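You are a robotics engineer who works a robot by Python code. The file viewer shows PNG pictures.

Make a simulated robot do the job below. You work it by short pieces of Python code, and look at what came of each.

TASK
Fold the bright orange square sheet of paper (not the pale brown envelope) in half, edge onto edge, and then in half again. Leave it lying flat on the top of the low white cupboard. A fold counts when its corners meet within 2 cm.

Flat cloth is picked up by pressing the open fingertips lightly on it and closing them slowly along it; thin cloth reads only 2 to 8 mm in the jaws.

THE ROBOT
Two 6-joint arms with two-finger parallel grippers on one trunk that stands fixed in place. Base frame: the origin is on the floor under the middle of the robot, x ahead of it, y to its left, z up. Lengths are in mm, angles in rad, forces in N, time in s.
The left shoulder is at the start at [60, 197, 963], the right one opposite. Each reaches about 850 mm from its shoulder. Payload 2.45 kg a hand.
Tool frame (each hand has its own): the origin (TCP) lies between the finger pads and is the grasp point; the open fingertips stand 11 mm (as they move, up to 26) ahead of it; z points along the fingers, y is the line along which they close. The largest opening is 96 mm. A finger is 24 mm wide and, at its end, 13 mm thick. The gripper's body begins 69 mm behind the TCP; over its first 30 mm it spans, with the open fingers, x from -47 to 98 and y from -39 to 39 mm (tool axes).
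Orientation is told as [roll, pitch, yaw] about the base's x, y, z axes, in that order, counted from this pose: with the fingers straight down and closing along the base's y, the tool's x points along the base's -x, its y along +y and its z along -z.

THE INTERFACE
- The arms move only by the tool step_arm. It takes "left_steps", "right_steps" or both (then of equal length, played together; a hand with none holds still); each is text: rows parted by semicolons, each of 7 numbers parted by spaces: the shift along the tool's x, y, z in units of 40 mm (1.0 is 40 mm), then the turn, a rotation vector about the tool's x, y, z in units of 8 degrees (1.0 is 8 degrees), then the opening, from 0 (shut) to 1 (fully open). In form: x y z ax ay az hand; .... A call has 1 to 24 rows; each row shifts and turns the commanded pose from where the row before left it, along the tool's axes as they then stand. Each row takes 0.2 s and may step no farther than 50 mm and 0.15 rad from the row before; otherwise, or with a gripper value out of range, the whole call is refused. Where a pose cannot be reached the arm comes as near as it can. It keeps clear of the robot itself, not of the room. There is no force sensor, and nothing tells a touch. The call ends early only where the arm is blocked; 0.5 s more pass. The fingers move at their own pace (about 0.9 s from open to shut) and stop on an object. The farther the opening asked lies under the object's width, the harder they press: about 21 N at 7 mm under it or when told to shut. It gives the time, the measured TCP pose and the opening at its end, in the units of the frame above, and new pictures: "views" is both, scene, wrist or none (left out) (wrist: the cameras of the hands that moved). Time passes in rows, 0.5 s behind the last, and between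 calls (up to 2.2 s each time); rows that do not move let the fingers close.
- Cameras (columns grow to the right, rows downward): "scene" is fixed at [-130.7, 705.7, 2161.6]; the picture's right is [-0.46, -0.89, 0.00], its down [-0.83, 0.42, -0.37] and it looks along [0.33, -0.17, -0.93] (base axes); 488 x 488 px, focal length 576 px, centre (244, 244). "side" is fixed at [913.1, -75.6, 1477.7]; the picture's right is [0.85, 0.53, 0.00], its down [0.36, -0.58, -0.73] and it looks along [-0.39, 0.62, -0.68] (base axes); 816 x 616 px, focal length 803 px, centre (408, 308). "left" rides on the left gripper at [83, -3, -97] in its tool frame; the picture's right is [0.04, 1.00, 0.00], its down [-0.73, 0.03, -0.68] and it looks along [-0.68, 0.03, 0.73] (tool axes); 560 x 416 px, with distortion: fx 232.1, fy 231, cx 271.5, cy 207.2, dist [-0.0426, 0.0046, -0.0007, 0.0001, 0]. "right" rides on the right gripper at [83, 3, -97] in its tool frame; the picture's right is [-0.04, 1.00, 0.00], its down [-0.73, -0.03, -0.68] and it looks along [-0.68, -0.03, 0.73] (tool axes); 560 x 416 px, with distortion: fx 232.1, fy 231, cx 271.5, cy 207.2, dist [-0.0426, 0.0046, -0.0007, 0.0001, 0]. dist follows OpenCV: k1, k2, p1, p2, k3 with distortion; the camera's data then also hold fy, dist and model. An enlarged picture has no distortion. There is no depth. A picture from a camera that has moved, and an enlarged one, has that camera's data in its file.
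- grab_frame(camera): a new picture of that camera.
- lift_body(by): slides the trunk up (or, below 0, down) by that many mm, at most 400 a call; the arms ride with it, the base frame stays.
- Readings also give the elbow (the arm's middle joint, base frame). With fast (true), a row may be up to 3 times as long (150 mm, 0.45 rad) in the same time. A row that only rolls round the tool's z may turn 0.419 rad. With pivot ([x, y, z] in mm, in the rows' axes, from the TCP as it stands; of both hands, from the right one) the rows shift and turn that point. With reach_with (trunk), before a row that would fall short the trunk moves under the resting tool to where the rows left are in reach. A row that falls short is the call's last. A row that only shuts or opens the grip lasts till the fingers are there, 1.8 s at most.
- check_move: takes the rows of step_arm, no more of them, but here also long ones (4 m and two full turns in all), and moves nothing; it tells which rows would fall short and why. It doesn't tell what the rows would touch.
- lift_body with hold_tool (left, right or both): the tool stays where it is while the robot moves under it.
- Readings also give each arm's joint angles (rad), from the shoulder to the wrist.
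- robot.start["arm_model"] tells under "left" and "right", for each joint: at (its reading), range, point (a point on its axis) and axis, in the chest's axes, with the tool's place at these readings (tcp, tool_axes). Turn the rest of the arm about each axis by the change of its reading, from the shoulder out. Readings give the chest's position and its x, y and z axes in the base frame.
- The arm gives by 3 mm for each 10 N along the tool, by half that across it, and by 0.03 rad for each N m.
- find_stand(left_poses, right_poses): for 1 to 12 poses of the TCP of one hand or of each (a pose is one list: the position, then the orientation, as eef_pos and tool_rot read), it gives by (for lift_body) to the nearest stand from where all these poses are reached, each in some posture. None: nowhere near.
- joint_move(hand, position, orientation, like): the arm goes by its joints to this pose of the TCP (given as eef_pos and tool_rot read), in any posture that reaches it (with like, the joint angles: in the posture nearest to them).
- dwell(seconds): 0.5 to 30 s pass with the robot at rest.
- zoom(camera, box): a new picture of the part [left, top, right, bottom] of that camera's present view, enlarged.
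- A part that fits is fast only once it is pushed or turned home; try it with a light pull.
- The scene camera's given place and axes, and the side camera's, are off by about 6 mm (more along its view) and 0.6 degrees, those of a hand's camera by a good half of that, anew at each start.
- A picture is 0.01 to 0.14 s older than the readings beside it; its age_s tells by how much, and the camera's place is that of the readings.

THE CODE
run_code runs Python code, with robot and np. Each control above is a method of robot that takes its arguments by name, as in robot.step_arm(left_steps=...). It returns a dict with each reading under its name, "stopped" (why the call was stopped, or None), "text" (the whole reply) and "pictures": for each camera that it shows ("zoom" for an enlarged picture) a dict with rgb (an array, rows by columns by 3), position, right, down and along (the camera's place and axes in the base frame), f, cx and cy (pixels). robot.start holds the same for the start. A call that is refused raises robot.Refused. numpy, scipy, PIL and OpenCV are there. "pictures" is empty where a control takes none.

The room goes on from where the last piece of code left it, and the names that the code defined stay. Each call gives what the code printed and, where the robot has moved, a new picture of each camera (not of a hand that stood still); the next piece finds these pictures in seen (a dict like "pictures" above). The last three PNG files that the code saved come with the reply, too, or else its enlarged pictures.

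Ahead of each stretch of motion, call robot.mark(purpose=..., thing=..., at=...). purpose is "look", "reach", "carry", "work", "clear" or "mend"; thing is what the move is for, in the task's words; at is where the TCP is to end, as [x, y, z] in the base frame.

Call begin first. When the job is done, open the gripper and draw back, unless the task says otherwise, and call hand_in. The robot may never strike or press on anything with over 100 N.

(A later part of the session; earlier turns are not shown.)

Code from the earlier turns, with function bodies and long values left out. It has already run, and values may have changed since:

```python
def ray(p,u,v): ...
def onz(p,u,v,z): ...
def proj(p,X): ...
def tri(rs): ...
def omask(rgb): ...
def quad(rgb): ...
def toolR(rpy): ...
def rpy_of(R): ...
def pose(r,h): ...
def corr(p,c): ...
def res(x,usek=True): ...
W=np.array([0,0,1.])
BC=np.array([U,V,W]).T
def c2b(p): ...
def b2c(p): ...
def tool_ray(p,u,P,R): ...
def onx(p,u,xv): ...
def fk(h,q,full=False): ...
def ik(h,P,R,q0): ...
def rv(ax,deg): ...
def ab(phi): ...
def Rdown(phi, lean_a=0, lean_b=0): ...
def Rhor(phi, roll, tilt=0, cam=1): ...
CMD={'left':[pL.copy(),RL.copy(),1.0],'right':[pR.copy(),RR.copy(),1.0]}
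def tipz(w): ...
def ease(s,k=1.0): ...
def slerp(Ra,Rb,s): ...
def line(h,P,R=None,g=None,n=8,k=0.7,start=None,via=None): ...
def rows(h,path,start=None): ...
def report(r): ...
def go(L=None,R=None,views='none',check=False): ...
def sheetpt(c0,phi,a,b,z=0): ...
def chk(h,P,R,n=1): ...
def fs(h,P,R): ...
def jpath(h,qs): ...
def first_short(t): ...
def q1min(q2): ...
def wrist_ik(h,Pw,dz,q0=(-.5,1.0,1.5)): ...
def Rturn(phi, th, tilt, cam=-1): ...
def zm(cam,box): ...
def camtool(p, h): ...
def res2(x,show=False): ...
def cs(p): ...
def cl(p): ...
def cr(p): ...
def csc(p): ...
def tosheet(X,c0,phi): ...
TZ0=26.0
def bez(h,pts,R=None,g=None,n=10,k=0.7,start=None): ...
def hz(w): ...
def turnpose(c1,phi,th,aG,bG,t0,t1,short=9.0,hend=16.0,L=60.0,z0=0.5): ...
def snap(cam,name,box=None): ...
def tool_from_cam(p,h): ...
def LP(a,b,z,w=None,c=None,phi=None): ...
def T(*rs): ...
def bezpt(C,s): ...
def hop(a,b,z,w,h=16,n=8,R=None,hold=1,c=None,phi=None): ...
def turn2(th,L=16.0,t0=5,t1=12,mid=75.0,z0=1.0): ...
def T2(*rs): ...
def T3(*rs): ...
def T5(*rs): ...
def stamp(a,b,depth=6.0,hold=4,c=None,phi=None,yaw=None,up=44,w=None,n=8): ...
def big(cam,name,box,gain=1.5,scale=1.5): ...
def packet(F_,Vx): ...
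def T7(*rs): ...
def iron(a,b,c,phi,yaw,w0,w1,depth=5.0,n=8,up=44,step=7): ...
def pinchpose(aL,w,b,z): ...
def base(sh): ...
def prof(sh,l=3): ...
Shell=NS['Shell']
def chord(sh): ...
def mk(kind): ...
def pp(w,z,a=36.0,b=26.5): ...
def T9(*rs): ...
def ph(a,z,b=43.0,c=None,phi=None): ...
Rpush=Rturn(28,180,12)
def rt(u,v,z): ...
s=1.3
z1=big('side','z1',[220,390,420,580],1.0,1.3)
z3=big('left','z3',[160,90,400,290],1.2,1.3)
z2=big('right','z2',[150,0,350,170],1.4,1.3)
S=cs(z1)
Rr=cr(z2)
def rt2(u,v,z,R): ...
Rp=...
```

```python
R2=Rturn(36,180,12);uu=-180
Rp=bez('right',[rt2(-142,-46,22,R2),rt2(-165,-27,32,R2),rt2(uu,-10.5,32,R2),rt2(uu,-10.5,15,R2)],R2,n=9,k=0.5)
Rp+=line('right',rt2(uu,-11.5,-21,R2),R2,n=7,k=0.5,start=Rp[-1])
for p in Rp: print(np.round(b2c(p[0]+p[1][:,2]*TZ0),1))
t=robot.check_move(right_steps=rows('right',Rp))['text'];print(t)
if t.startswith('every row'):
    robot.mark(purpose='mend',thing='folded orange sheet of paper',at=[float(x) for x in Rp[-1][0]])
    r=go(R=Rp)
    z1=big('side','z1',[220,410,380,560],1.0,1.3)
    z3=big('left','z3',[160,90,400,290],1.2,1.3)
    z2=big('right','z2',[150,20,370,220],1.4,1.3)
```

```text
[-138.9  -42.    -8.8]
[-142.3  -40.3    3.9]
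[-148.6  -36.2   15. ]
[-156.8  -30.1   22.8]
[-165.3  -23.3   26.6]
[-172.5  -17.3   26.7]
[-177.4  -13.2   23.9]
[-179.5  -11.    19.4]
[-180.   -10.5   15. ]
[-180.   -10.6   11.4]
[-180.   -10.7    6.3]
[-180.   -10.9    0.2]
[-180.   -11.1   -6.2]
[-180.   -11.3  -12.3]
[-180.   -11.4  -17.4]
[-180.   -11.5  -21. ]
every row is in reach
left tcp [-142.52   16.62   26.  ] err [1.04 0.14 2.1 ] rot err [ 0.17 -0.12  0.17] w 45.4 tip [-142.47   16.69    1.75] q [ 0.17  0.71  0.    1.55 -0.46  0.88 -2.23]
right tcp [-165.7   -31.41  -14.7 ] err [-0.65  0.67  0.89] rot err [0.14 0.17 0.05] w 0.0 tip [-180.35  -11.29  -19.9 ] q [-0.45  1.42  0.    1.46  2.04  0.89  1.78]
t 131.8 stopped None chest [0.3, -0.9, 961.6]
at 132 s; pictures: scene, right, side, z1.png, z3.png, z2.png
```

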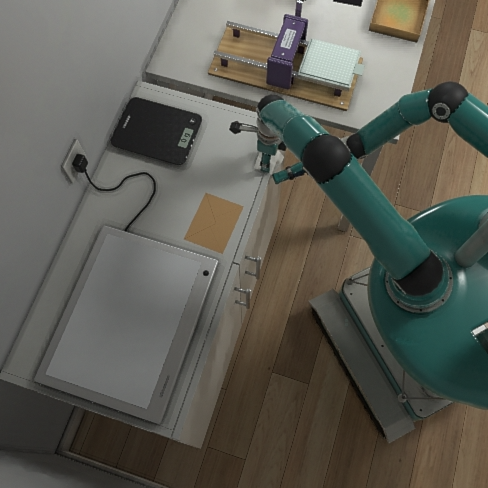

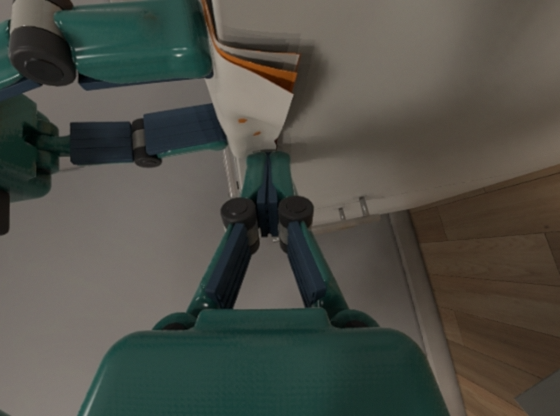

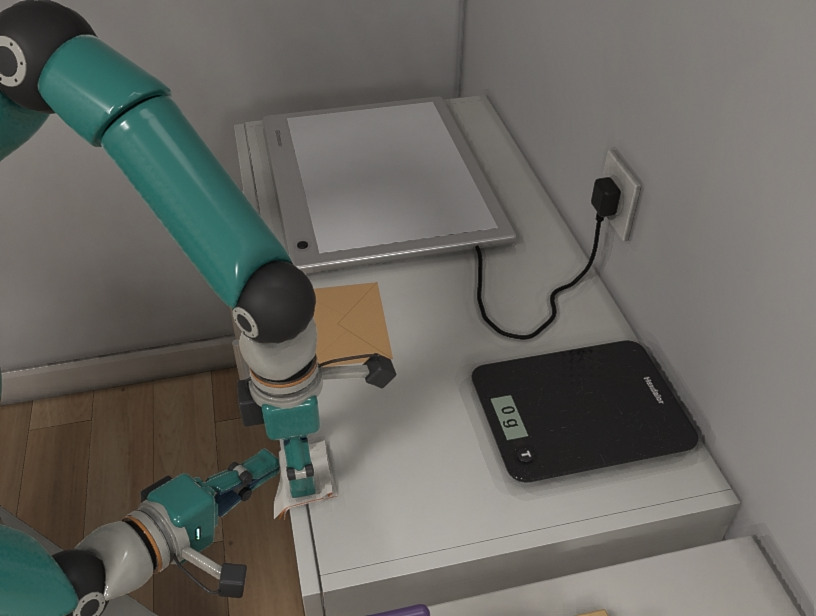

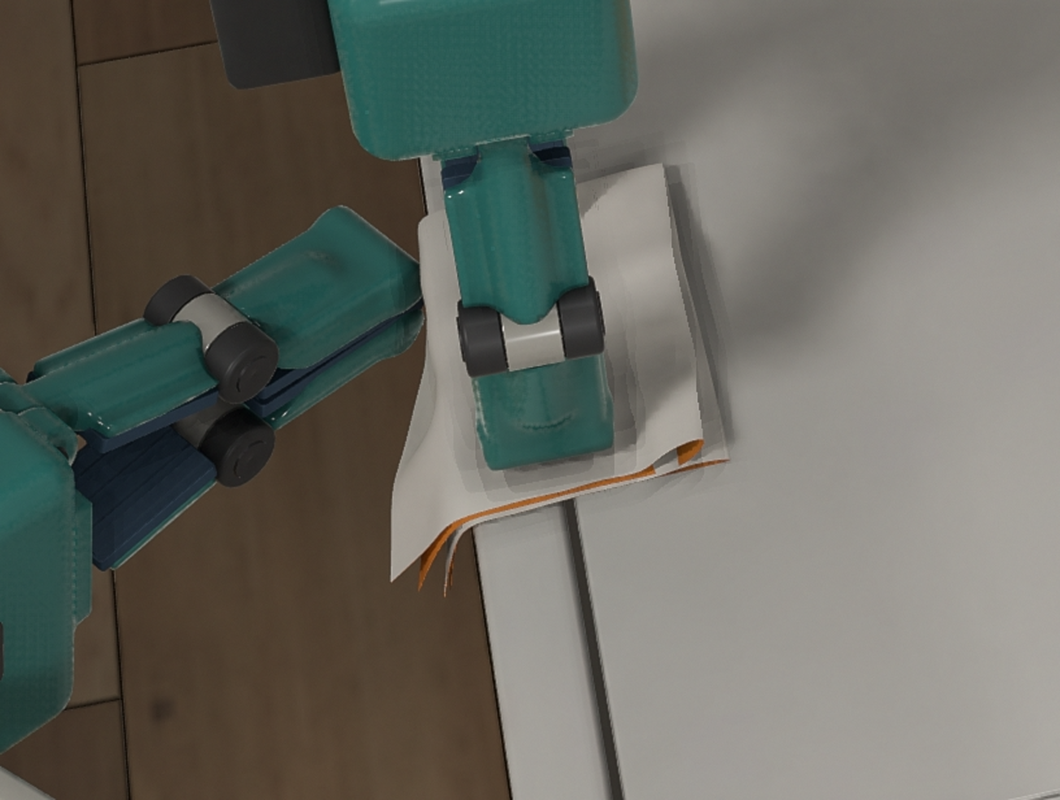

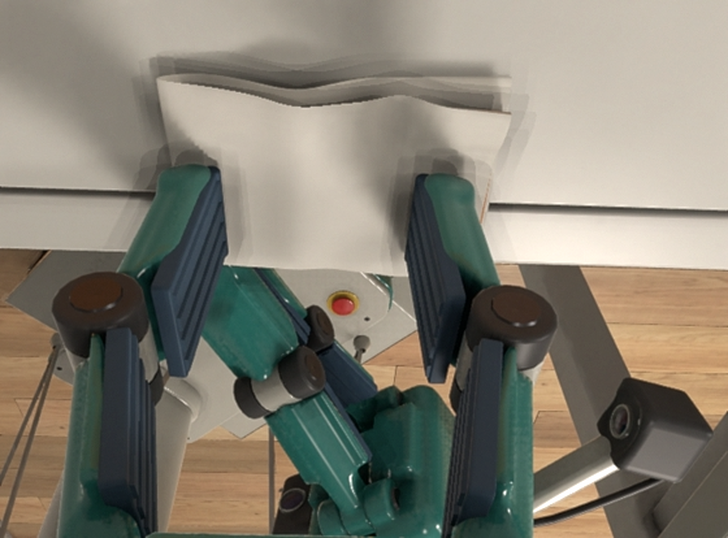

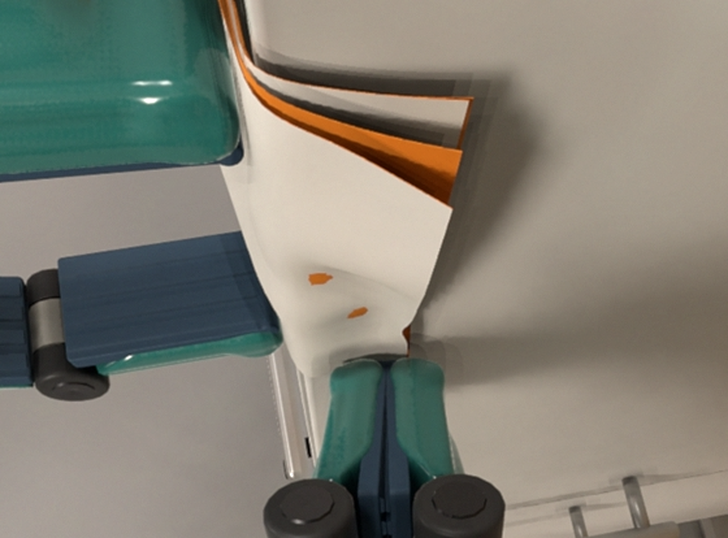

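```python
Rp=line('right',rt2(uu,-8.8,-18,R2),R2,n=2,k=0.5);Rp+=[Rp[-1]]
Rp+=line('right',rt2(-160,-48,-16,R2),R2,n=5,k=0.7,start=Rp[-1])
t=robot.check_move(right_steps=rows('right',Rp))['text'];print(t)
if t.startswith('every row'):
    robot.mark(purpose='mend',thing='folded orange sheet of paper',at=[float(x) for x in Rp[-1][0]])
    r=go(R=Rp)
    z1=big('side','z1',[220,410,380,560],1.0,1.3)
    z3=big('left','z3',[160,90,400,290],1.2,1.3)
    z2=big('right','z2',[150,0,350,170],1.4,1.3)
```

```text
every row is in reach
left tcp [-142.45   16.83   25.9 ] err [1.11 0.35 2.  ] rot err [ 0.17 -0.12  0.17] w 45.3 tip [-142.4    16.9     1.64] q [ 0.17  0.71  0.    1.55 -0.46  0.88 -2.23]
right tcp [-146.85  -67.24  -10.3 ] err [-1.8   1.34  0.29] rot err [-0.    0.07 -0.07] w 0.0 tip [-161.45  -47.1   -15.57] q [-0.38  1.34  0.    1.63  2.03  0.93  1.69]
t 133.7 stopped None chest [0.5, -0.8, 961.7]
at 134 s; pictures: scene, right, side, z1.png, z3.png, z2.png
```

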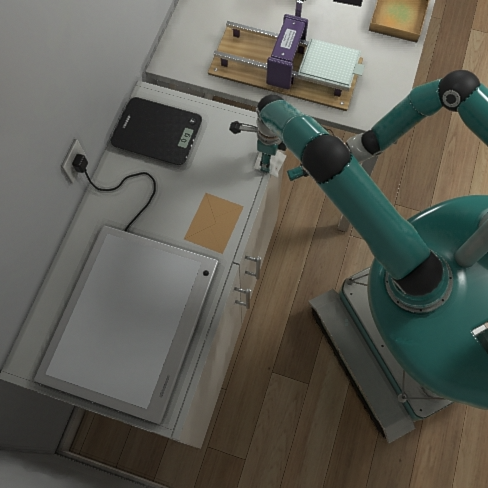

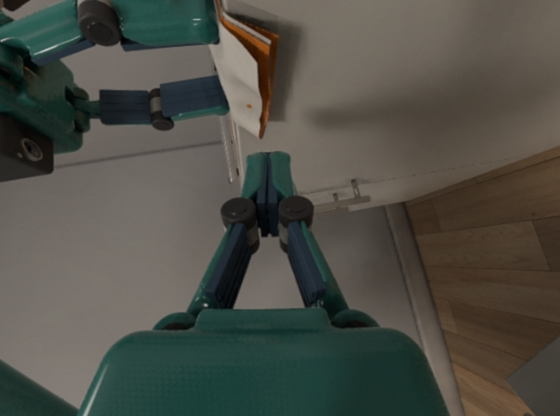

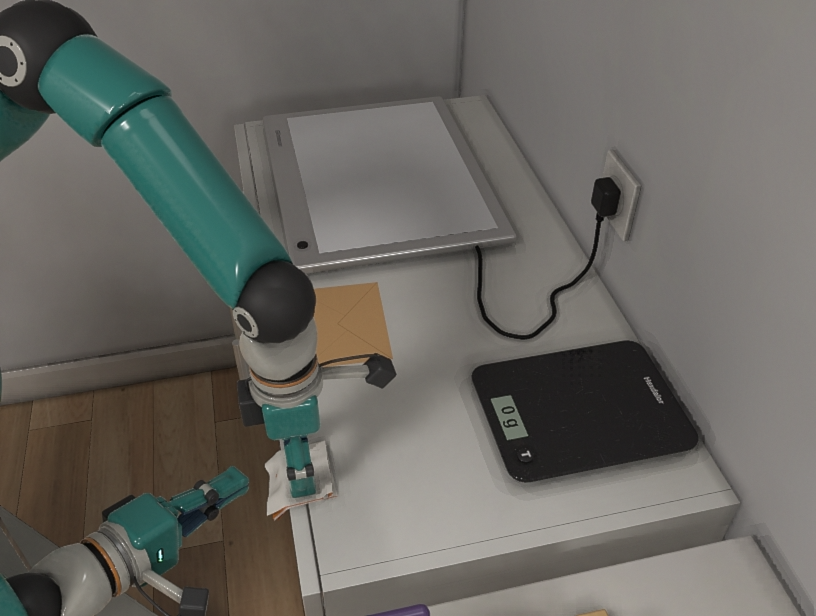

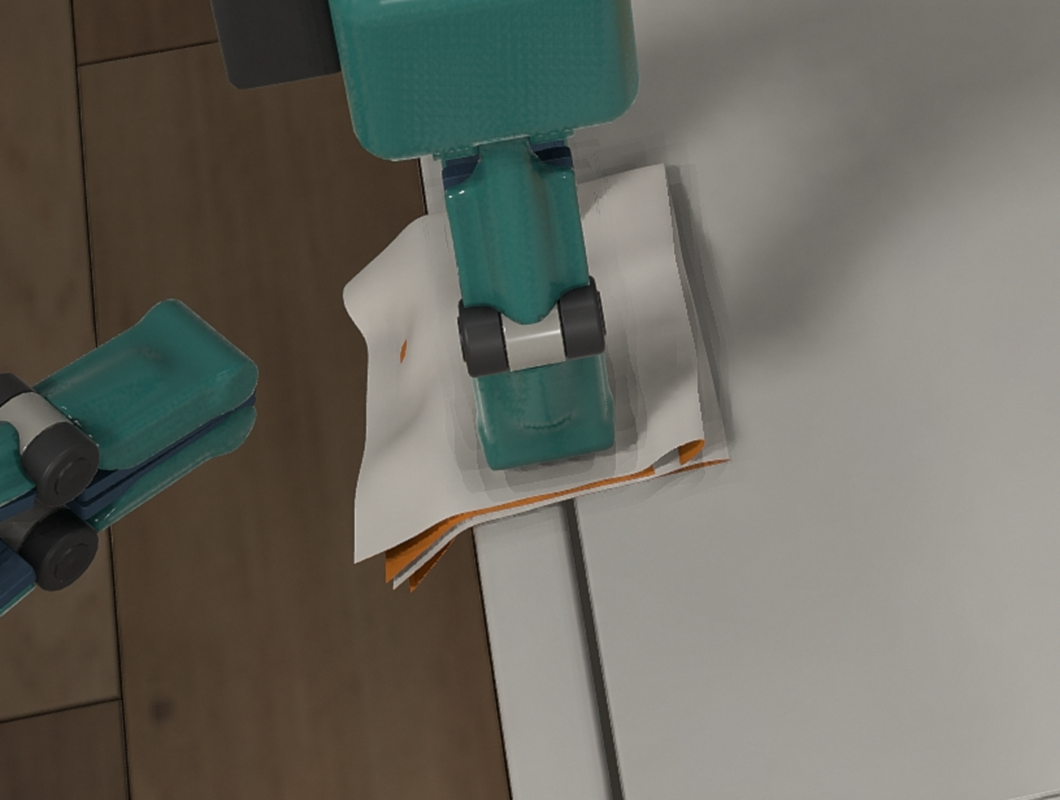

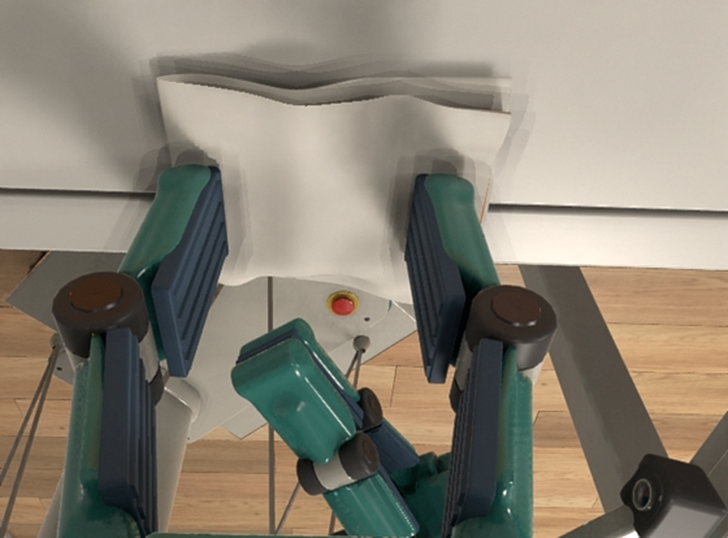

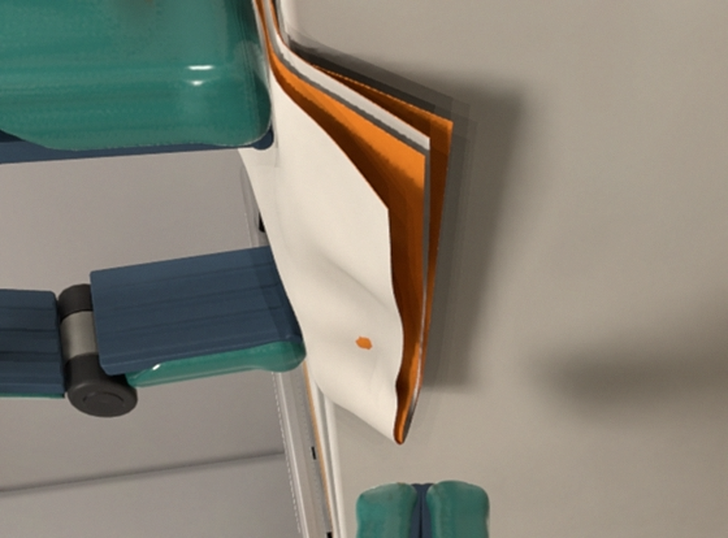

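```python
S=cs(z1);Rr=cr(z2);Lc=cl(z3)
for k,(a_,b_) in {'P4':((354,563),(388,208)),'P1':((411,592),(453,122)),'P3':((386,583),(425,155)),'P2':((393,589),(430,140)),'crease':((344,292),(400,443))}.items():
    X,e=tri([ray(S,a_[0]/s,a_[1]/s),ray(Rr,b_[0]/s,b_[1]/s)]);x=b2c(X);print(k,np.round(x,1),np.round(e,1),np.round(np.degrees(np.arctan2(-x[2]-0.5,-x[1])),1))
Pe=CMD['left'][0]+W*32
Lp=line('left',Pe,n=6,k=0.8)
robot.mark(purpose='mend',thing='folded orange sheet of paper',at=[float(x) for x in Pe])
r=go(L=Lp)
z1=big('side','z1',[220,410,380,560],1.0,1.3)
z3=big('left','z3',[160,50,400,250],1.2,1.3)
z2=big('right','z2',[130,0,330,170],1.4,1.3)
```

```text
P4 [-104.5  -24.4  -10.9] [0.2 0.2] 23.2
P1 [-102.3  -14.7  -21.1] [0.3 0.3] 54.4
P3 [-102.5  -19.1  -16.6] [0.3 0.3] 40.1
P2 [-101.5  -18.   -17.4] [0.3 0.3] 43.2
crease [-173.1  -20.2  -16.1] [0.1 0.1] 37.6
left tcp [-143.52   15.77   53.8 ] err [ 0.05 -0.7  -2.1 ] rot err [-0.11  0.12  0.05] w 44.6 tip [-143.56   15.72   29.46] q [ 0.15  0.67  0.    1.52 -0.43  0.95 -2.25]
right tcp [-145.86  -66.81  -10.4 ] err [-0.81  1.76  0.19] rot err [-0.16  0.09 -0.07] w 0.0 tip [-160.46  -46.69  -15.72] q [-0.38  1.34  0.    1.63  2.03  0.93  1.69]
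t 135.3 stopped None chest [1.1, -0.4, 961.7]
at 135 s; pictures: scene, left, side, z1.png, z3.png, z2.png
```

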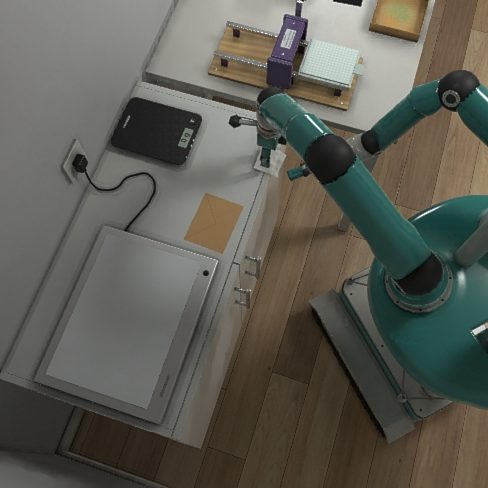

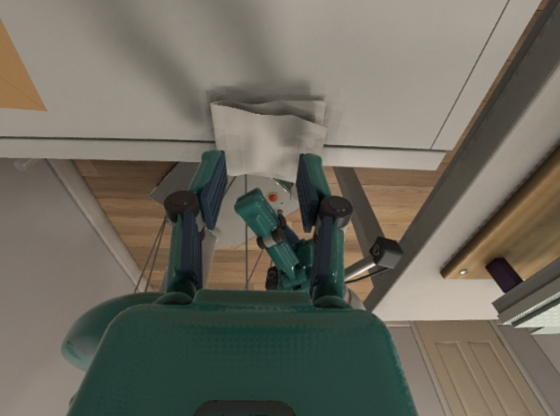

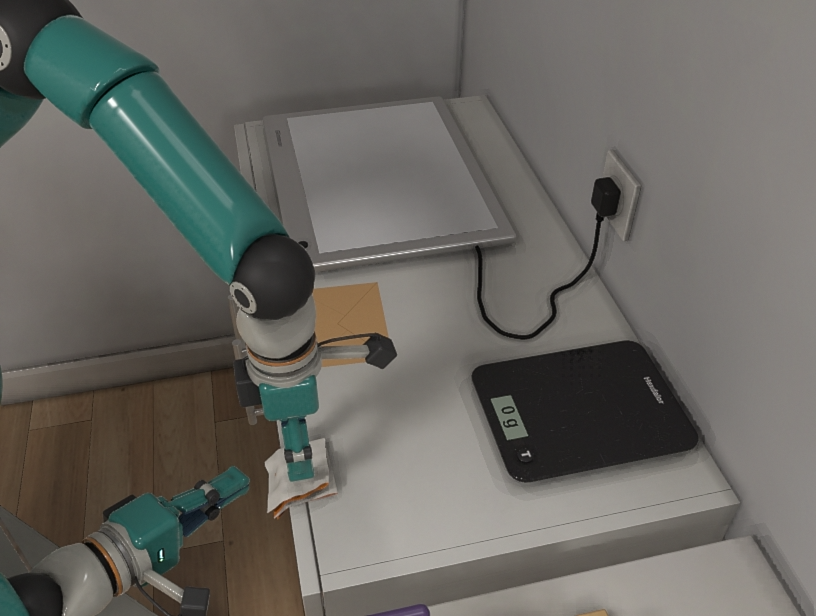

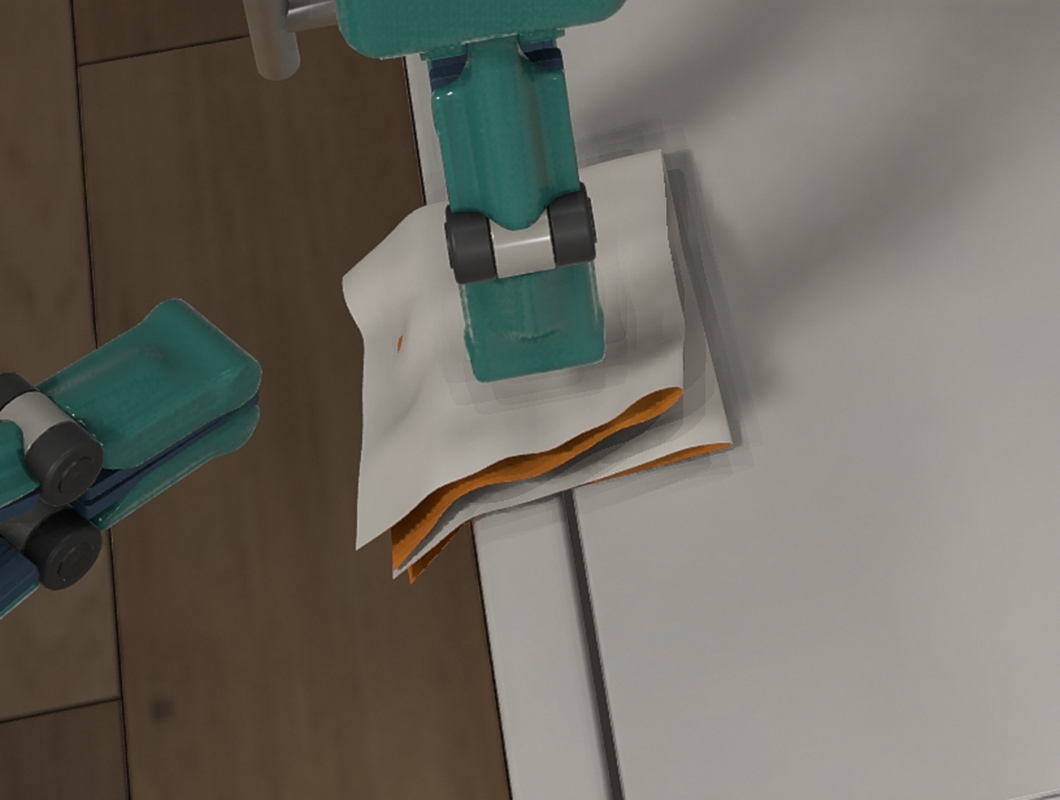

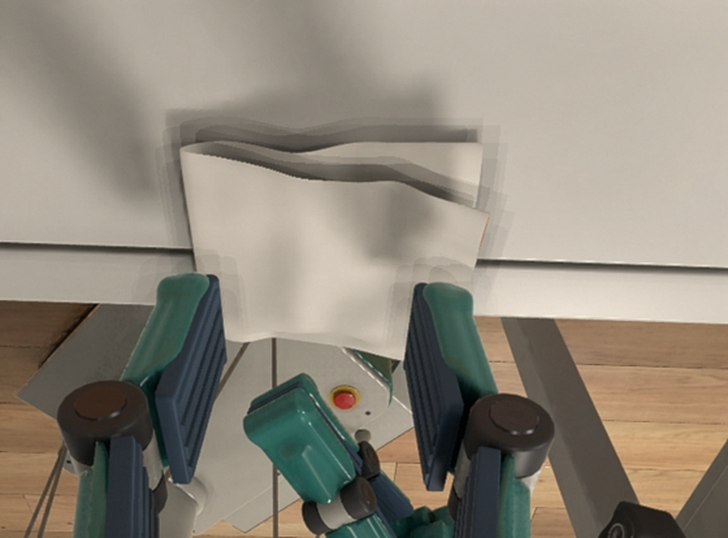

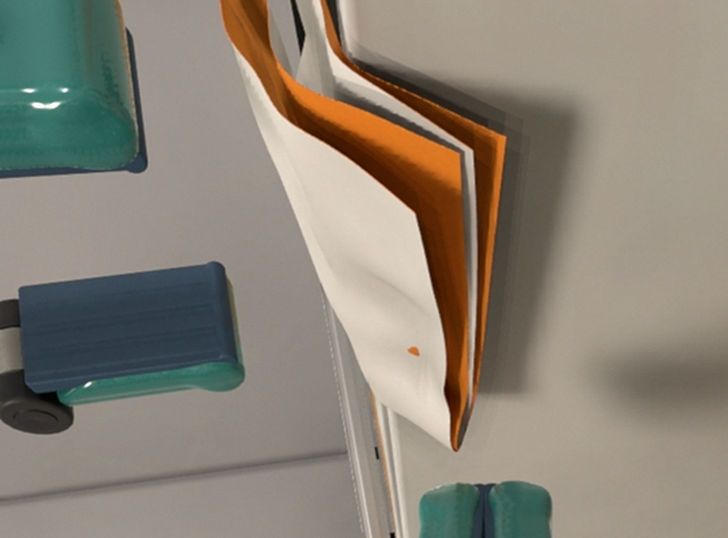

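```python
S=cs(z1);Rr=cr(z2);Lc=cl(z3)
Q={}
for k,(a_,b_) in {'P4':((356,550),(415,212)),'P1':((412,584),(505,137)),'P3':((392,573),(461,153)),'P2':((394,579),(471,153)),'crease':((343,283),(457,450))}.items():
    X,e=tri([ray(S,a_[0]/s,a_[1]/s),ray(Rr,b_[0]/s,b_[1]/s)]);x=b2c(X);Q[k]=x;print(k,np.round(x,1),np.round(e,1))
for k,(a_,b_) in {'rr low':((731,445),(482,143)),'rr top':((682,391),(489,212)),'vertex':((661,150),(181,149))}.items():
    X,e=tri([ray(S,a_[0]/s,a_[1]/s),ray(Lc,b_[0]/s,b_[1]/s)]);Q[k]=b2c(X);print(k,np.round(b2c(X),1),np.round(e,1))
print(np.linalg.norm(Q['P4']-Q['P1']),np.linalg.norm(Q['rr low']-Q['rr top']))
```

```text
P4 [-104.6  -23.4   -7.1] [0. 0.]
P1 [-103.6  -14.3  -20.5] [0.1 0.1]
P3 [-102.5  -17.5  -14. ] [0. 0.]
P2 [-102.3  -17.5  -15.4] [0.3 0.3]
crease [-174.7  -20.   -15.3] [0. 0.]
rr low [-104.9   50.3    3.4] [0.4 0.4]
rr top [-105.2   42.2   23.5] [0.3 0.3]
vertex [-175.    48.     8.9] [0.2 0.2]
16.292644835265026 21.744297689611116
at 135 s; pictures: none, as the robot has not moved
```

```python
import time
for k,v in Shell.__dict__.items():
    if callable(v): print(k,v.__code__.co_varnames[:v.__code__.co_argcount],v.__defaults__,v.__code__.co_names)
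import linecache
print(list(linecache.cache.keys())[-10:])
t0=time.time();sh=mk(0);print(time.time()-t0);print(sh.info())
for k,v in sh.__dict__.items(): print(k,getattr(v,'shape',v))
import os;print(os.cpu_count())
try:
    import numba;print('numba')
except Exception as e: print(e)
import shutil;print(shutil.which('gcc'),shutil.which('cc'))
```

```text
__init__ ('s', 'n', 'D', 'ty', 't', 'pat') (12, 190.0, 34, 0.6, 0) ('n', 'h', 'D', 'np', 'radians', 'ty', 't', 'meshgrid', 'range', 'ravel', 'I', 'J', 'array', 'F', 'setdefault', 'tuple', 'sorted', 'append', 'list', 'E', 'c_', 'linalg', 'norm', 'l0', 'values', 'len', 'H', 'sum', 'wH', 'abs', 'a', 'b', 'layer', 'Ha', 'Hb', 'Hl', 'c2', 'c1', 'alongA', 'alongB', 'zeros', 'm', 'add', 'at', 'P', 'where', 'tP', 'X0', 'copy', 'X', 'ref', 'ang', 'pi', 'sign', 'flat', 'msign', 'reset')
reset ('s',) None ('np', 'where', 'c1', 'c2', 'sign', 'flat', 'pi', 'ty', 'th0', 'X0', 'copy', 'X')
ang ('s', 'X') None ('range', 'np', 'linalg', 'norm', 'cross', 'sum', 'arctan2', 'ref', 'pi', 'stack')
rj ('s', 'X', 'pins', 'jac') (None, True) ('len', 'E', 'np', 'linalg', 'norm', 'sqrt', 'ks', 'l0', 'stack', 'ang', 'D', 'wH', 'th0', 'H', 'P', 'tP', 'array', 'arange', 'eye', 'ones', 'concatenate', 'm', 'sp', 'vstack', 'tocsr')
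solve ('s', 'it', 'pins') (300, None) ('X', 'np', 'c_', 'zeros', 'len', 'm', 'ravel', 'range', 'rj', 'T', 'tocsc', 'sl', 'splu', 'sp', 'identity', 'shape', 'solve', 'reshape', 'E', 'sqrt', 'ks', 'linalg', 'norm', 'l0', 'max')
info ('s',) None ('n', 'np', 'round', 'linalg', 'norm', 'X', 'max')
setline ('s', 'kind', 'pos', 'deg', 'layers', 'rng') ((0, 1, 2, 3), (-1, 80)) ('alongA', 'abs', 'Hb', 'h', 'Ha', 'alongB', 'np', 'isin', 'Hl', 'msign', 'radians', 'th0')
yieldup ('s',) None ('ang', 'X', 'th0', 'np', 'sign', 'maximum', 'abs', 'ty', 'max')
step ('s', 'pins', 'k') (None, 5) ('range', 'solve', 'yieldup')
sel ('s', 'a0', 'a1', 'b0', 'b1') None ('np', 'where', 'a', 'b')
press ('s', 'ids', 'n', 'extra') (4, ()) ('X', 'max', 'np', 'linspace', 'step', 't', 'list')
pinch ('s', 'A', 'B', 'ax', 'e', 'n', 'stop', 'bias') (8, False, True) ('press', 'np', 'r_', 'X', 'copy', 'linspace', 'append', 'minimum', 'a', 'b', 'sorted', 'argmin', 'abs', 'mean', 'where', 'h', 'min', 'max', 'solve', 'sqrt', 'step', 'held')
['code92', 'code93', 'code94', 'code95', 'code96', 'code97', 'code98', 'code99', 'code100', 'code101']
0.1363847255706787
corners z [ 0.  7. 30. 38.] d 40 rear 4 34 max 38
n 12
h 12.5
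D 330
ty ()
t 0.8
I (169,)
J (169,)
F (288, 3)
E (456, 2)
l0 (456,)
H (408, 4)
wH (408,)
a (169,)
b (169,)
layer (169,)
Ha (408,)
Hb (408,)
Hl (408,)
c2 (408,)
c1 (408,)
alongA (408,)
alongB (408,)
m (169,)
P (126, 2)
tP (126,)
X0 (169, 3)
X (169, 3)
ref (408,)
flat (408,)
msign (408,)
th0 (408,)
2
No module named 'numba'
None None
at 135 s; pictures: none, as the robot has not moved
```

```python
import copy
def base(n=12,m1=(50,45,42,28),ty=34):
    sh=Shell(n=n,D=330,ty=ty,t=.8)
    for l,d in enumerate(m1): sh.setline('b',25 if n==12 else 28,d,(l,))
    sh.setline('a',25,-8,(0,1,2,3),(45,80));sh.setline('a',50,10,(2,3),(45,80))
    return sh
def settle(sh):
    # start from a shut, bent shape
    th=sh.th0.copy();sh.th0=np.where(sh.c1|sh.c2,np.sign(sh.flat)*np.pi,th);sh.solve();sh.th0=th
    for _ in range(3): sh.solve()
    return sh
def inf(sh):
    n=sh.n;m=n//2;id_=lambda i,j:sh.X[i*(n+1)+j]
    return sh.info()+' reard %.0f vertex %.0f mean %.1f'%(np.linalg.norm(id_(n,m)-id_(0,m)),id_(m,m)[2],sh.X[:,2].mean())
t0=time.time()
print('as is',inf(settle(base())))
for pos in (37.5,50,62.5):
    for d in (-45,-35,-25,-15,15,25,35,45):
        sh=base();sh.setline('b',pos,d);print(pos,d,inf(settle(sh)))
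print(time.time()-t0)
```

```text
as is corners z [1. 1. 4. 8.] d 8 rear -0 9 max 17 reard 9 vertex 3 mean 7.3
37.5 -45 corners z [ 2.  5.  8. 14.] d 11 rear 2 10 max 14 reard 9 vertex 4 mean 5.3
37.5 -35 corners z [ 0.  3.  6. 11.] d 11 rear 2 10 max 14 reard 9 vertex 3 mean 4.8
37.5 -25 corners z [ 1.  3.  6. 13.] d 12 rear 1 11 max 17 reard 10 vertex 3 mean 6.0
37.5 -15 corners z [ 2.  3.  6. 12.] d 10 rear 0 11 max 19 reard 11 vertex 3 mean 6.8
37.5 15 corners z [0. 1. 4. 8.] d 8 rear -0 8 max 19 reard 8 vertex 3 mean 8.6
37.5 25 corners z [-0.  1.  5.  8.] d 8 rear -0 8 max 21 reard 8 vertex 3 mean 10.4
37.5 35 corners z [-0.  2.  5.  8.] d 8 rear -0 7 max 24 reard 7 vertex 3 mean 11.8
37.5 45 corners z [-0.  2.  4.  7.] d 8 rear -0 7 max 26 reard 7 vertex 3 mean 13.0
50 -45 corners z [ 1.  3.  6. 12.] d 12 rear 7 12 max 15 reard 5 vertex 7 mean 6.1
50 -35 corners z [ 1.  4.  7. 13.] d 12 rear 2 8 max 16 reard 6 vertex 3 mean 5.8
50 -25 corners z [ 3.  5.  8. 15.] d 12 rear 1 9 max 21 reard 9 vertex 2 mean 6.9
50 -15 corners z [ 3.  4.  6. 13.] d 10 rear 0 10 max 20 reard 10 vertex 3 mean 7.3
50 15 corners z [-0.  1.  4.  7.] d 7 rear -0 9 max 17 reard 9 vertex 3 mean 8.1
50 25 corners z [-0.  1.  4.  7.] d 7 rear -0 8 max 18 reard 8 vertex 3 mean 9.4
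50 35 corners z [-0.  1.  4.  8.] d 8 rear -0 6 max 19 reard 6 vertex 3 mean 10.8
50 45 corners z [-0.  1.  4.  8.] d 8 rear -0 5 max 20 reard 5 vertex 3 mean 11.9
62.5 -45 corners z [ 2.  3.  6. 14.] d 12 rear 6 8 max 19 reard 2 vertex 6 mean 6.8
62.5 -35 corners z [ 3.  4.  7. 16.] d 13 rear 4 7 max 22 reard 3 vertex 4 mean 7.2
62.5 -25 corners z [ 4.  5.  8. 16.] d 12 rear 2 9 max 23 reard 7 vertex 2 mean 8.2
62.5 -15 corners z [ 3.  4.  7. 13.] d 10 rear 1 10 max 21 reard 9 vertex 2 mean 7.9
62.5 15 corners z [-0.  1.  3.  7.] d 7 rear -0 9 max 16 reard 9 vertex 3 mean 7.4
62.5 25 corners z [-0.  1.  3.  6.] d 6 rear -0 8 max 15 reard 8 vertex 2 mean 7.5
62.5 35 corners z [-0.  1.  3.  7.] d 7 rear 0 4 max 15 reard 4 vertex 0 mean 8.0
62.5 45 corners z [-0.  1.  3.  7.] d 7 rear 0 2 max 16 reard 2 vertex 0 mean 8.8
4.976357460021973
at 135 s; pictures: none, as the robot has not moved
```

```python
def onu(p,px,u):
    o,d=ray(p,px[0]/s,px[1]/s);o=b2c(o);d=d@BC;return o+d*(u-o[0])/d[0]
def onv(p,px,v):
    o,d=ray(p,px[0]/s,px[1]/s);o=b2c(o);d=d@BC;return o+d*(v-o[1])/d[1]
for k,u,P in [('P4',-105,[(356,550),(420,505),(445,485),(480,472),(520,457),(560,445),(620,413),(660,390),(682,391)]),('P3',-103.5,[(392,573),(430,528),(455,500),(510,480),(560,466),(610,435),(660,412),(682,395)]),('P2',-103.5,[(394,579),(450,530),(475,518),(560,492),(640,458),(700,444),(731,445)]),('P1',-104,[(412,584),(472,525),(570,490),(680,463),(731,447)])]:
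    print(k,[tuple(np.round(onu(S,p,u)[1:],1)) for p in P])
q1=big('side','q1',[255,430,345,525],1.1,1.2)
q2=big('left','q2',[200,85,340,185],1.2,1.6)
q3=big('right','q3',[170,0,300,150],1.5,1.6)
```

```text
P4 [(np.float64(-23.5), np.float64(-7.7)), (np.float64(-9.9), np.float64(3.0)), (np.float64(-4.6), np.float64(7.9)), (np.float64(2.4), np.float64(10.0)), (np.float64(10.3), np.float64(12.3)), (np.float64(18.1), np.float64(13.7)), (np.float64(30.3), np.float64(20.3)), (np.float64(38.3), np.float64(25.2)), (np.float64(42.5), np.float64(23.5))]
P3 [(np.float64(-17.6), np.float64(-15.5)), (np.float64(-8.8), np.float64(-3.0)), (np.float64(-3.2), np.float64(4.6)), (np.float64(7.7), np.float64(7.6)), (np.float64(17.5), np.float64(9.0)), (np.float64(27.8), np.float64(15.9)), (np.float64(37.8), np.float64(20.2)), (np.float64(42.3), np.float64(24.3))]
P2 [(np.float64(-17.4), np.float64(-17.7)), (np.float64(-5.1), np.float64(-5.0)), (np.float64(-0.0), np.float64(-2.6)), (np.float64(16.8), np.float64(0.5)), (np.float64(32.9), np.float64(6.6)), (np.float64(44.7), np.float64(7.3)), (np.float64(50.6), np.float64(5.0))]
P1 [(np.float64(-14.2), np.float64(-21.3)), (np.float64(-0.8), np.float64(-5.5)), (np.float64(18.7), np.float64(-0.2)), (np.float64(40.4), np.float64(1.6)), (np.float64(50.6), np.float64(3.6))]
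at 135 s; pictures: q1.png, q2.png, q3.png
```

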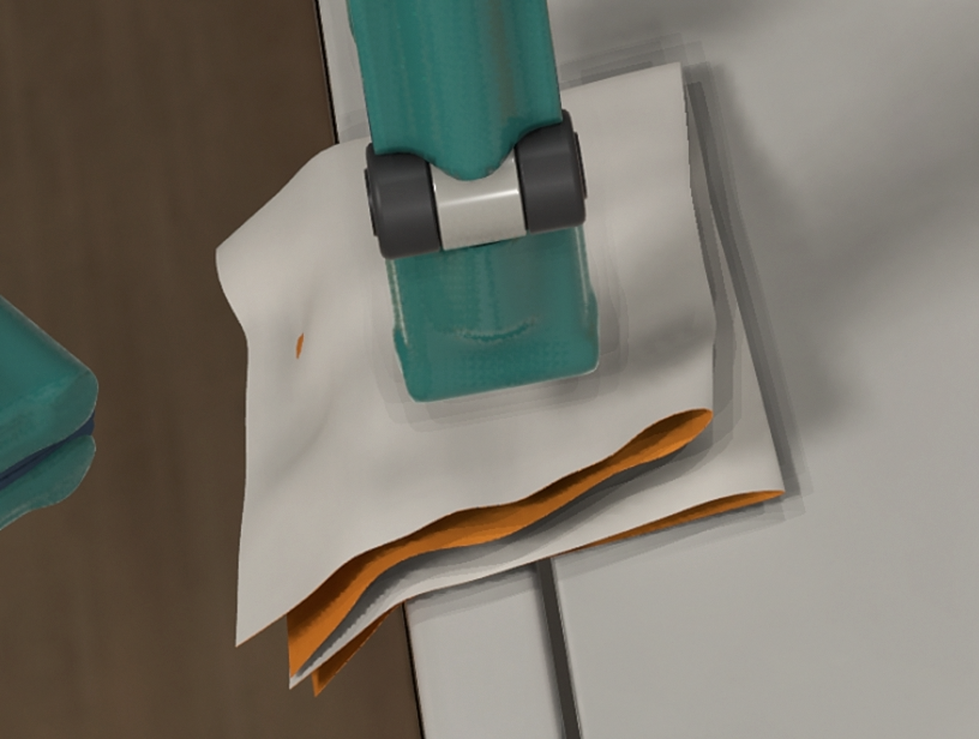

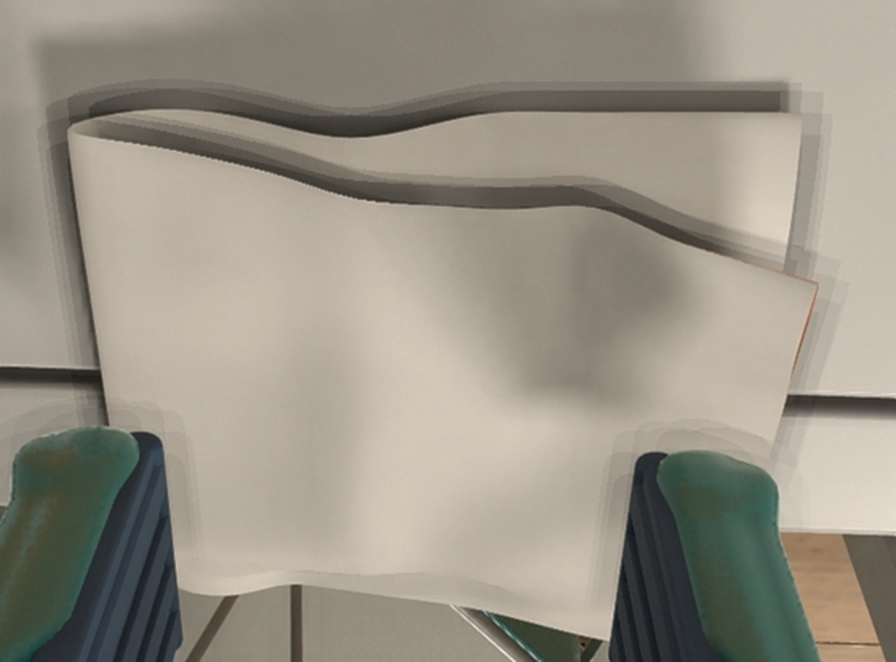

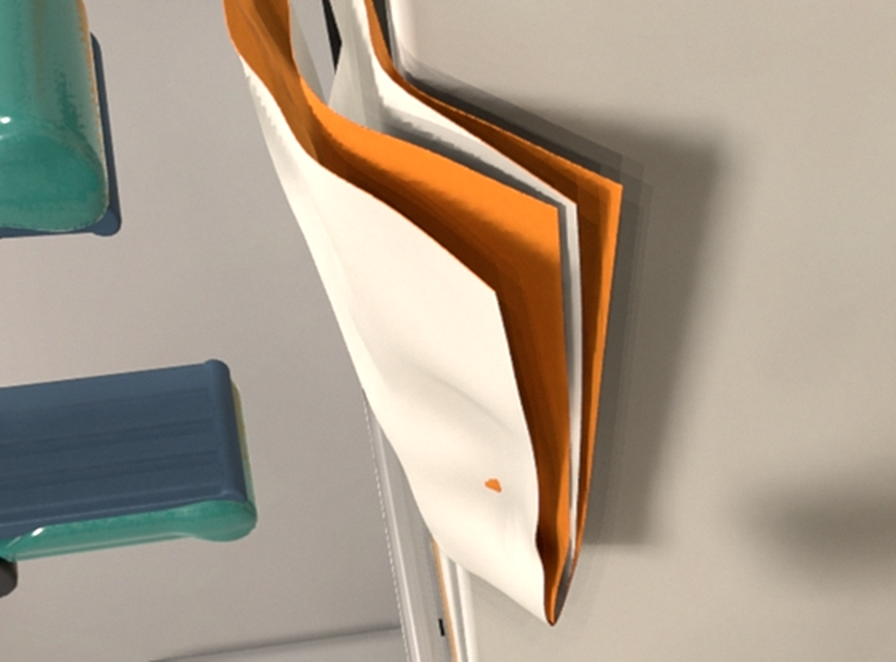

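```python
def node(sh,l,a,b):
    m=sh.n//2;p=int(round(a/sh.h));q=int(round((75-b)/sh.h))
    i=m+p if l in (0,1) else m-p;j=m+q if l in (0,3) else m-q
    return i*(sh.n+1)+j
def prof(sh):
    out=[]
    for l in (0,1,2,3): out.append([round(float(sh.X[node(sh,l,75,b),2])) for b in np.arange(0,76,12.5)])
    return out,[round(float(sh.X[node(sh,0,0,b),2])) for b in np.arange(0,76,12.5)]
def base2(ks=1500,m1=(54,45,45,28),v50=-18,ty=34,cre=1.0):
    sh=Shell(n=12,D=330,ty=ty,t=.8);sh.ks=ks
    for l,d in enumerate(m1):
        sh.setline('b',25,d,(l,));sh.setline('b',25,40*cre,(l,),(-1,13))
    sh.setline('b',50,v50,(2,3),(35,80));sh.setline('b',50,v50*.6,(1,),(35,80))
    sh.setline('a',25,20,(0,1),(55,80));sh.setline('a',12.5,-12,(0,1),(55,80));sh.setline('a',37.5,-12,(0,1),(55,80))
    sh.setline('a',25,12,(2,3),(55,80));sh.setline('a',50,-25,(2,3),(45,80))
    return sh
for ks in (1500,300,100,30,10):
    for v50 in (0,-18,-30):
        sh=settle(base2(ks,v50=v50));print(ks,v50,inf(sh),prof(sh))
```

```text
1500 0 corners z [0. 1. 4. 8.] d 8 rear -0 9 max 17 reard 9 vertex 3 mean 7.2 ([[0, 6, 12, 7, 2, 0, 0], [1, 7, 13, 10, 8, 4, 0], [4, 9, 15, 12, 9, 8, 9], [8, 13, 17, 16, 15, 12, 9]], [3, 7, 11, 9, 7, 5, 3])
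1500 -18 corners z [ 1.  2.  5. 10.] d 10 rear -0 9 max 19 reard 9 vertex 3 mean 7.2 ([[1, 6, 12, 7, 2, 0, 0], [2, 8, 14, 10, 7, 4, 0], [5, 10, 15, 11, 8, 8, 9], [10, 14, 19, 17, 14, 13, 9]], [2, 6, 10, 8, 6, 4, 3])
1500 -30 corners z [ 1.  3.  5. 11.] d 11 rear -0 10 max 19 reard 10 vertex 3 mean 7.2 ([[1, 7, 12, 7, 3, 0, 0], [3, 8, 14, 10, 6, 4, 0], [5, 10, 15, 11, 7, 8, 10], [11, 15, 19, 17, 13, 13, 10]], [2, 6, 10, 8, 6, 4, 3])
300 0 corners z [0. 1. 4. 9.] d 9 rear 0 9 max 18 reard 9 vertex 3 mean 7.5 ([[0, 6, 11, 6, 2, 0, 0], [1, 7, 13, 10, 8, 4, 0], [4, 9, 15, 12, 10, 9, 9], [9, 13, 18, 17, 16, 13, 9]], [2, 7, 11, 9, 7, 5, 3])
300 -18 corners z [ 0.  2.  5. 11.] d 11 rear 0 11 max 19 reard 10 vertex 3 mean 7.5 ([[0, 6, 11, 6, 2, 0, 0], [2, 8, 14, 10, 7, 4, 0], [5, 10, 15, 12, 8, 9, 11], [11, 15, 19, 17, 15, 14, 11]], [2, 6, 11, 8, 6, 5, 3])
300 -30 corners z [ 0.  3.  5. 12.] d 12 rear 0 11 max 20 reard 11 vertex 3 mean 7.5 ([[0, 6, 11, 6, 2, 0, 0], [3, 8, 14, 10, 6, 4, 0], [5, 10, 15, 11, 7, 9, 11], [12, 16, 20, 17, 14, 14, 11]], [2, 6, 10, 8, 6, 4, 3])
100 0 corners z [ 0.  1.  5. 12.] d 11 rear 0 10 max 20 reard 10 vertex 3 mean 8.0 ([[0, 5, 11, 6, 2, 0, 0], [1, 7, 13, 11, 8, 5, 0], [5, 10, 16, 13, 11, 10, 10], [12, 16, 20, 19, 17, 15, 10]], [2, 7, 12, 9, 7, 5, 3])
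100 -18 corners z [ 0.  2.  6. 14.] d 14 rear 1 12 max 22 reard 11 vertex 3 mean 8.0 ([[0, 5, 11, 6, 2, 1, 1], [2, 8, 14, 11, 7, 5, 1], [6, 11, 16, 13, 9, 10, 12], [14, 18, 22, 19, 17, 15, 12]], [2, 6, 11, 8, 6, 4, 3])
100 -30 corners z [ 0.  3.  7. 15.] d 15 rear 1 13 max 22 reard 12 vertex 3 mean 8.0 ([[0, 5, 11, 6, 2, 1, 1], [3, 9, 14, 11, 7, 4, 1], [7, 12, 17, 13, 9, 11, 13], [15, 19, 22, 20, 16, 15, 13]], [2, 6, 11, 8, 5, 4, 3])
30 0 corners z [ 0.  2.  9. 17.] d 17 rear 1 14 max 26 reard 13 vertex 2 mean 9.3 ([[0, 5, 11, 6, 3, 1, 1], [2, 8, 14, 12, 9, 5, 1], [9, 14, 20, 17, 15, 14, 14], [17, 22, 26, 24, 22, 19, 14]], [2, 7, 12, 9, 6, 4, 2])
30 -18 corners z [ 0.  4. 10. 20.] d 19 rear 1 16 max 27 reard 15 vertex 2 mean 9.3 ([[0, 5, 11, 6, 3, 1, 1], [4, 9, 15, 12, 8, 5, 1], [10, 16, 21, 17, 14, 15, 16], [20, 23, 27, 25, 21, 20, 16]], [2, 6, 11, 8, 5, 4, 2])
30 -30 corners z [ 0.  4. 11. 21.] d 21 rear 1 17 max 28 reard 16 vertex 2 mean 9.3 ([[0, 5, 11, 6, 3, 1, 1], [4, 10, 15, 12, 7, 5, 1], [11, 16, 21, 17, 13, 15, 17], [21, 24, 28, 25, 21, 20, 17]], [2, 6, 11, 7, 5, 3, 2])
10 0 corners z [ 0.  3. 14. 24.] d 24 rear 1 19 max 32 reard 19 vertex 1 mean 10.8 ([[0, 5, 11, 6, 3, 1, 1], [3, 9, 15, 12, 9, 6, 1], [14, 20, 25, 23, 20, 19, 19], [24, 28, 32, 30, 28, 24, 19]], [2, 7, 12, 9, 6, 4, 1])
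10 -18 corners z [ 0.  4. 16. 26.] d 26 rear 1 21 max 33 reard 20 vertex 2 mean 10.8 ([[0, 5, 11, 6, 3, 1, 1], [4, 10, 16, 12, 8, 5, 1], [16, 21, 26, 23, 19, 20, 21], [26, 30, 33, 30, 27, 25, 21]], [2, 6, 11, 8, 5, 3, 2])
10 -30 corners z [ 0.  5. 17. 27.] d 27 rear 1 23 max 34 reard 21 vertex 2 mean 10.8 ([[0, 5, 11, 6, 3, 1, 1], [5, 10, 16, 12, 8, 5, 1], [17, 22, 27, 23, 19, 20, 23], [27, 30, 34, 30, 26, 25, 23]], [2, 6, 11, 8, 5, 3, 2])
at 135 s; pictures: none, as the robot has not moved
```

```python
def diag(sh,deg,layers,ssum=125):
    a0,a1=sh.a[sh.H[:,0]],sh.a[sh.H[:,1]];b0,b1=sh.b[sh.H[:,0]],sh.b[sh.H[:,1]]
    k=(abs(a0+b0-ssum)<1)&(abs(a1+b1-ssum)<1)&np.isin(sh.Hl,layers)
    X=sh.X0.copy();X[:,2]-=0.3*np.maximum(sh.a+sh.b-ssum,0)
    sg=np.sign(sh.ang(X)[0]-sh.ang(sh.X0)[0]);sh.th0[k]=sg[k]*np.radians(deg);return k.sum()
sh=Shell(n=12);print(diag(sh,10,(0,1,2,3)),diag(sh,10,(0,1,2,3),112.5))
def b3(ks=100,m1=(54,45,45,30),cre=40,dog=-30,dogb=0,b50=None):
    sh=Shell(n=12,D=330,ty=34,t=.8);sh.ks=ks
    for l,d in enumerate(m1):
        sh.setline('b',25,d,(l,));sh.setline('b',25,cre,(l,),(-1,13))
    sh.setline('a',25,20,(0,1),(55,80));sh.setline('a',12.5,-12,(0,1),(55,80));sh.setline('a',37.5,-12,(0,1),(55,80))
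    sh.setline('a',25,12,(2,3),(55,80))
    diag(sh,dog,(2,3));diag(sh,dogb,(0,1))
    if b50 is not None:
        for l,d in enumerate(b50): sh.setline('b',50,d,(l,))
    return settle(sh)
for ks in (300,100,50):
    print('ks',ks)
    for nm,kw in [('as is',{}),('no dog',dict(dog=5,dogb=10)),('dog mountain',dict(dog=25,dogb=35)),('flattened',dict(m1=(34,34,34,30),cre=34)),('flat+nodog',dict(m1=(34,34,34,30),cre=34,dog=5,dogb=10)),('flat+dogM',dict(m1=(34,34,34,30),cre=34,dog=25,dogb=34)),
        ('arch',dict(b50=(50,45,42,35))),('arch flat',dict(m1=(34,34,34,30),cre=34,b50=(34,34,34,34))),('zig',dict(b50=(-35,-42,-45,-50))),('zig flat',dict(m1=(34,34,34,30),cre=34,b50=(-34,-34,-34,-34)))]:
        sh=b3(ks,**kw);print('  %-12s'%nm,inf(sh))
```

```text
8 0
ks 300
  as is        corners z [0. 2. 3. 7.] d 7 rear -0 16 max 17 reard 16 vertex 3 mean 7.5
  no dog       corners z [1. 1. 4. 8.] d 8 rear -0 9 max 18 reard 9 vertex 2 mean 7.4
  dog mountain corners z [ 4.  6.  9. 12.] d 8 rear -0 7 max 21 reard 7 vertex 1 mean 9.1
  flattened    corners z [-0.  3.  6. 10.] d 10 rear 1 18 max 18 reard 17 vertex 3 mean 6.9
  flat+nodog   corners z [ 0.  1.  6. 11.] d 11 rear -0 11 max 19 reard 11 vertex 3 mean 6.8
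  flat+dogM    corners z [ 4.  5. 13. 13.] d 9 rear -0 9 max 21 reard 9 vertex 2 mean 8.2
  arch         corners z [-0.  1.  3.  7.] d 7 rear -0 13 max 20 reard 14 vertex 2 mean 11.7
  arch flat    corners z [-0.  1.  2.  3.] d 3 rear -0 12 max 16 reard 13 vertex 2 mean 8.8
  zig          corners z [ 0.  3.  5. 10.] d 11 rear 6 20 max 20 reard 15 vertex 8 mean 6.5
  zig flat     corners z [ 0.  5.  6. 10.] d 10 rear 7 20 max 20 reard 14 vertex 7 mean 6.3
ks 100
  as is        corners z [-0.  2.  4. 10.] d 10 rear 0 17 max 19 reard 17 vertex 3 mean 8.1
  no dog       corners z [ 1.  2.  5. 11.] d 10 rear -0 9 max 20 reard 9 vertex 2 mean 8.0
  dog mountain corners z [ 5.  6. 11. 13.] d 9 rear -0 8 max 23 reard 8 vertex 1 mean 9.5
  flattened    corners z [-0.  3.  8. 13.] d 13 rear 1 20 max 21 reard 19 vertex 2 mean 7.8
  flat+nodog   corners z [ 0.  2.  8. 14.] d 14 rear -0 13 max 22 reard 13 vertex 3 mean 7.6
  flat+dogM    corners z [ 4.  5. 13. 15.] d 11 rear -0 10 max 23 reard 10 vertex 2 mean 8.6
  arch         corners z [-0.  1.  3.  6.] d 7 rear -0 14 max 21 reard 15 vertex 2 mean 11.8
  arch flat    corners z [-0.  1.  3.  5.] d 5 rear -0 13 max 18 reard 13 vertex 2 mean 9.3
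  zig          corners z [ 0.  4.  6. 12.] d 13 rear 8 22 max 22 reard 16 vertex 9 mean 7.4
  zig flat     corners z [ 0.  5.  9. 14.] d 14 rear 8 24 max 24 reard 17 vertex 8 mean 7.7
ks 50
  as is        corners z [ 0.  3.  6. 13.] d 13 rear 0 19 max 22 reard 19 vertex 2 mean 8.8
  no dog       corners z [ 1.  3.  7. 14.] d 13 rear -0 11 max 23 reard 11 vertex 2 mean 8.8
  dog mountain corners z [ 4.  7. 13. 16.] d 11 rear -0 9 max 25 reard 9 vertex 1 mean 10.1
  flattened    corners z [-0.  3.  9. 16.] d 16 rear 1 22 max 24 reard 21 vertex 2 mean 8.4
  flat+nodog   corners z [ 0.  3. 10. 17.] d 17 rear -0 14 max 25 reard 14 vertex 2 mean 8.4
  flat+dogM    corners z [ 4.  6. 15. 18.] d 14 rear -0 11 max 26 reard 11 vertex 1 mean 9.3
  arch         corners z [-0.  1.  4.  8.] d 8 rear 0 14 max 23 reard 15 vertex 2 mean 12.3
  arch flat    corners z [-0.  1.  4.  7.] d 8 rear 0 14 max 20 reard 14 vertex 2 mean 9.9
  zig          corners z [ 0.  5.  7. 15.] d 15 rear 8 24 max 24 reard 17 vertex 9 mean 8.2
  zig flat     corners z [ 0.  5. 10. 17.] d 17 rear 9 27 max 27 reard 19 vertex 8 mean 8.6
at 135 s; pictures: none, as the robot has not moved
```

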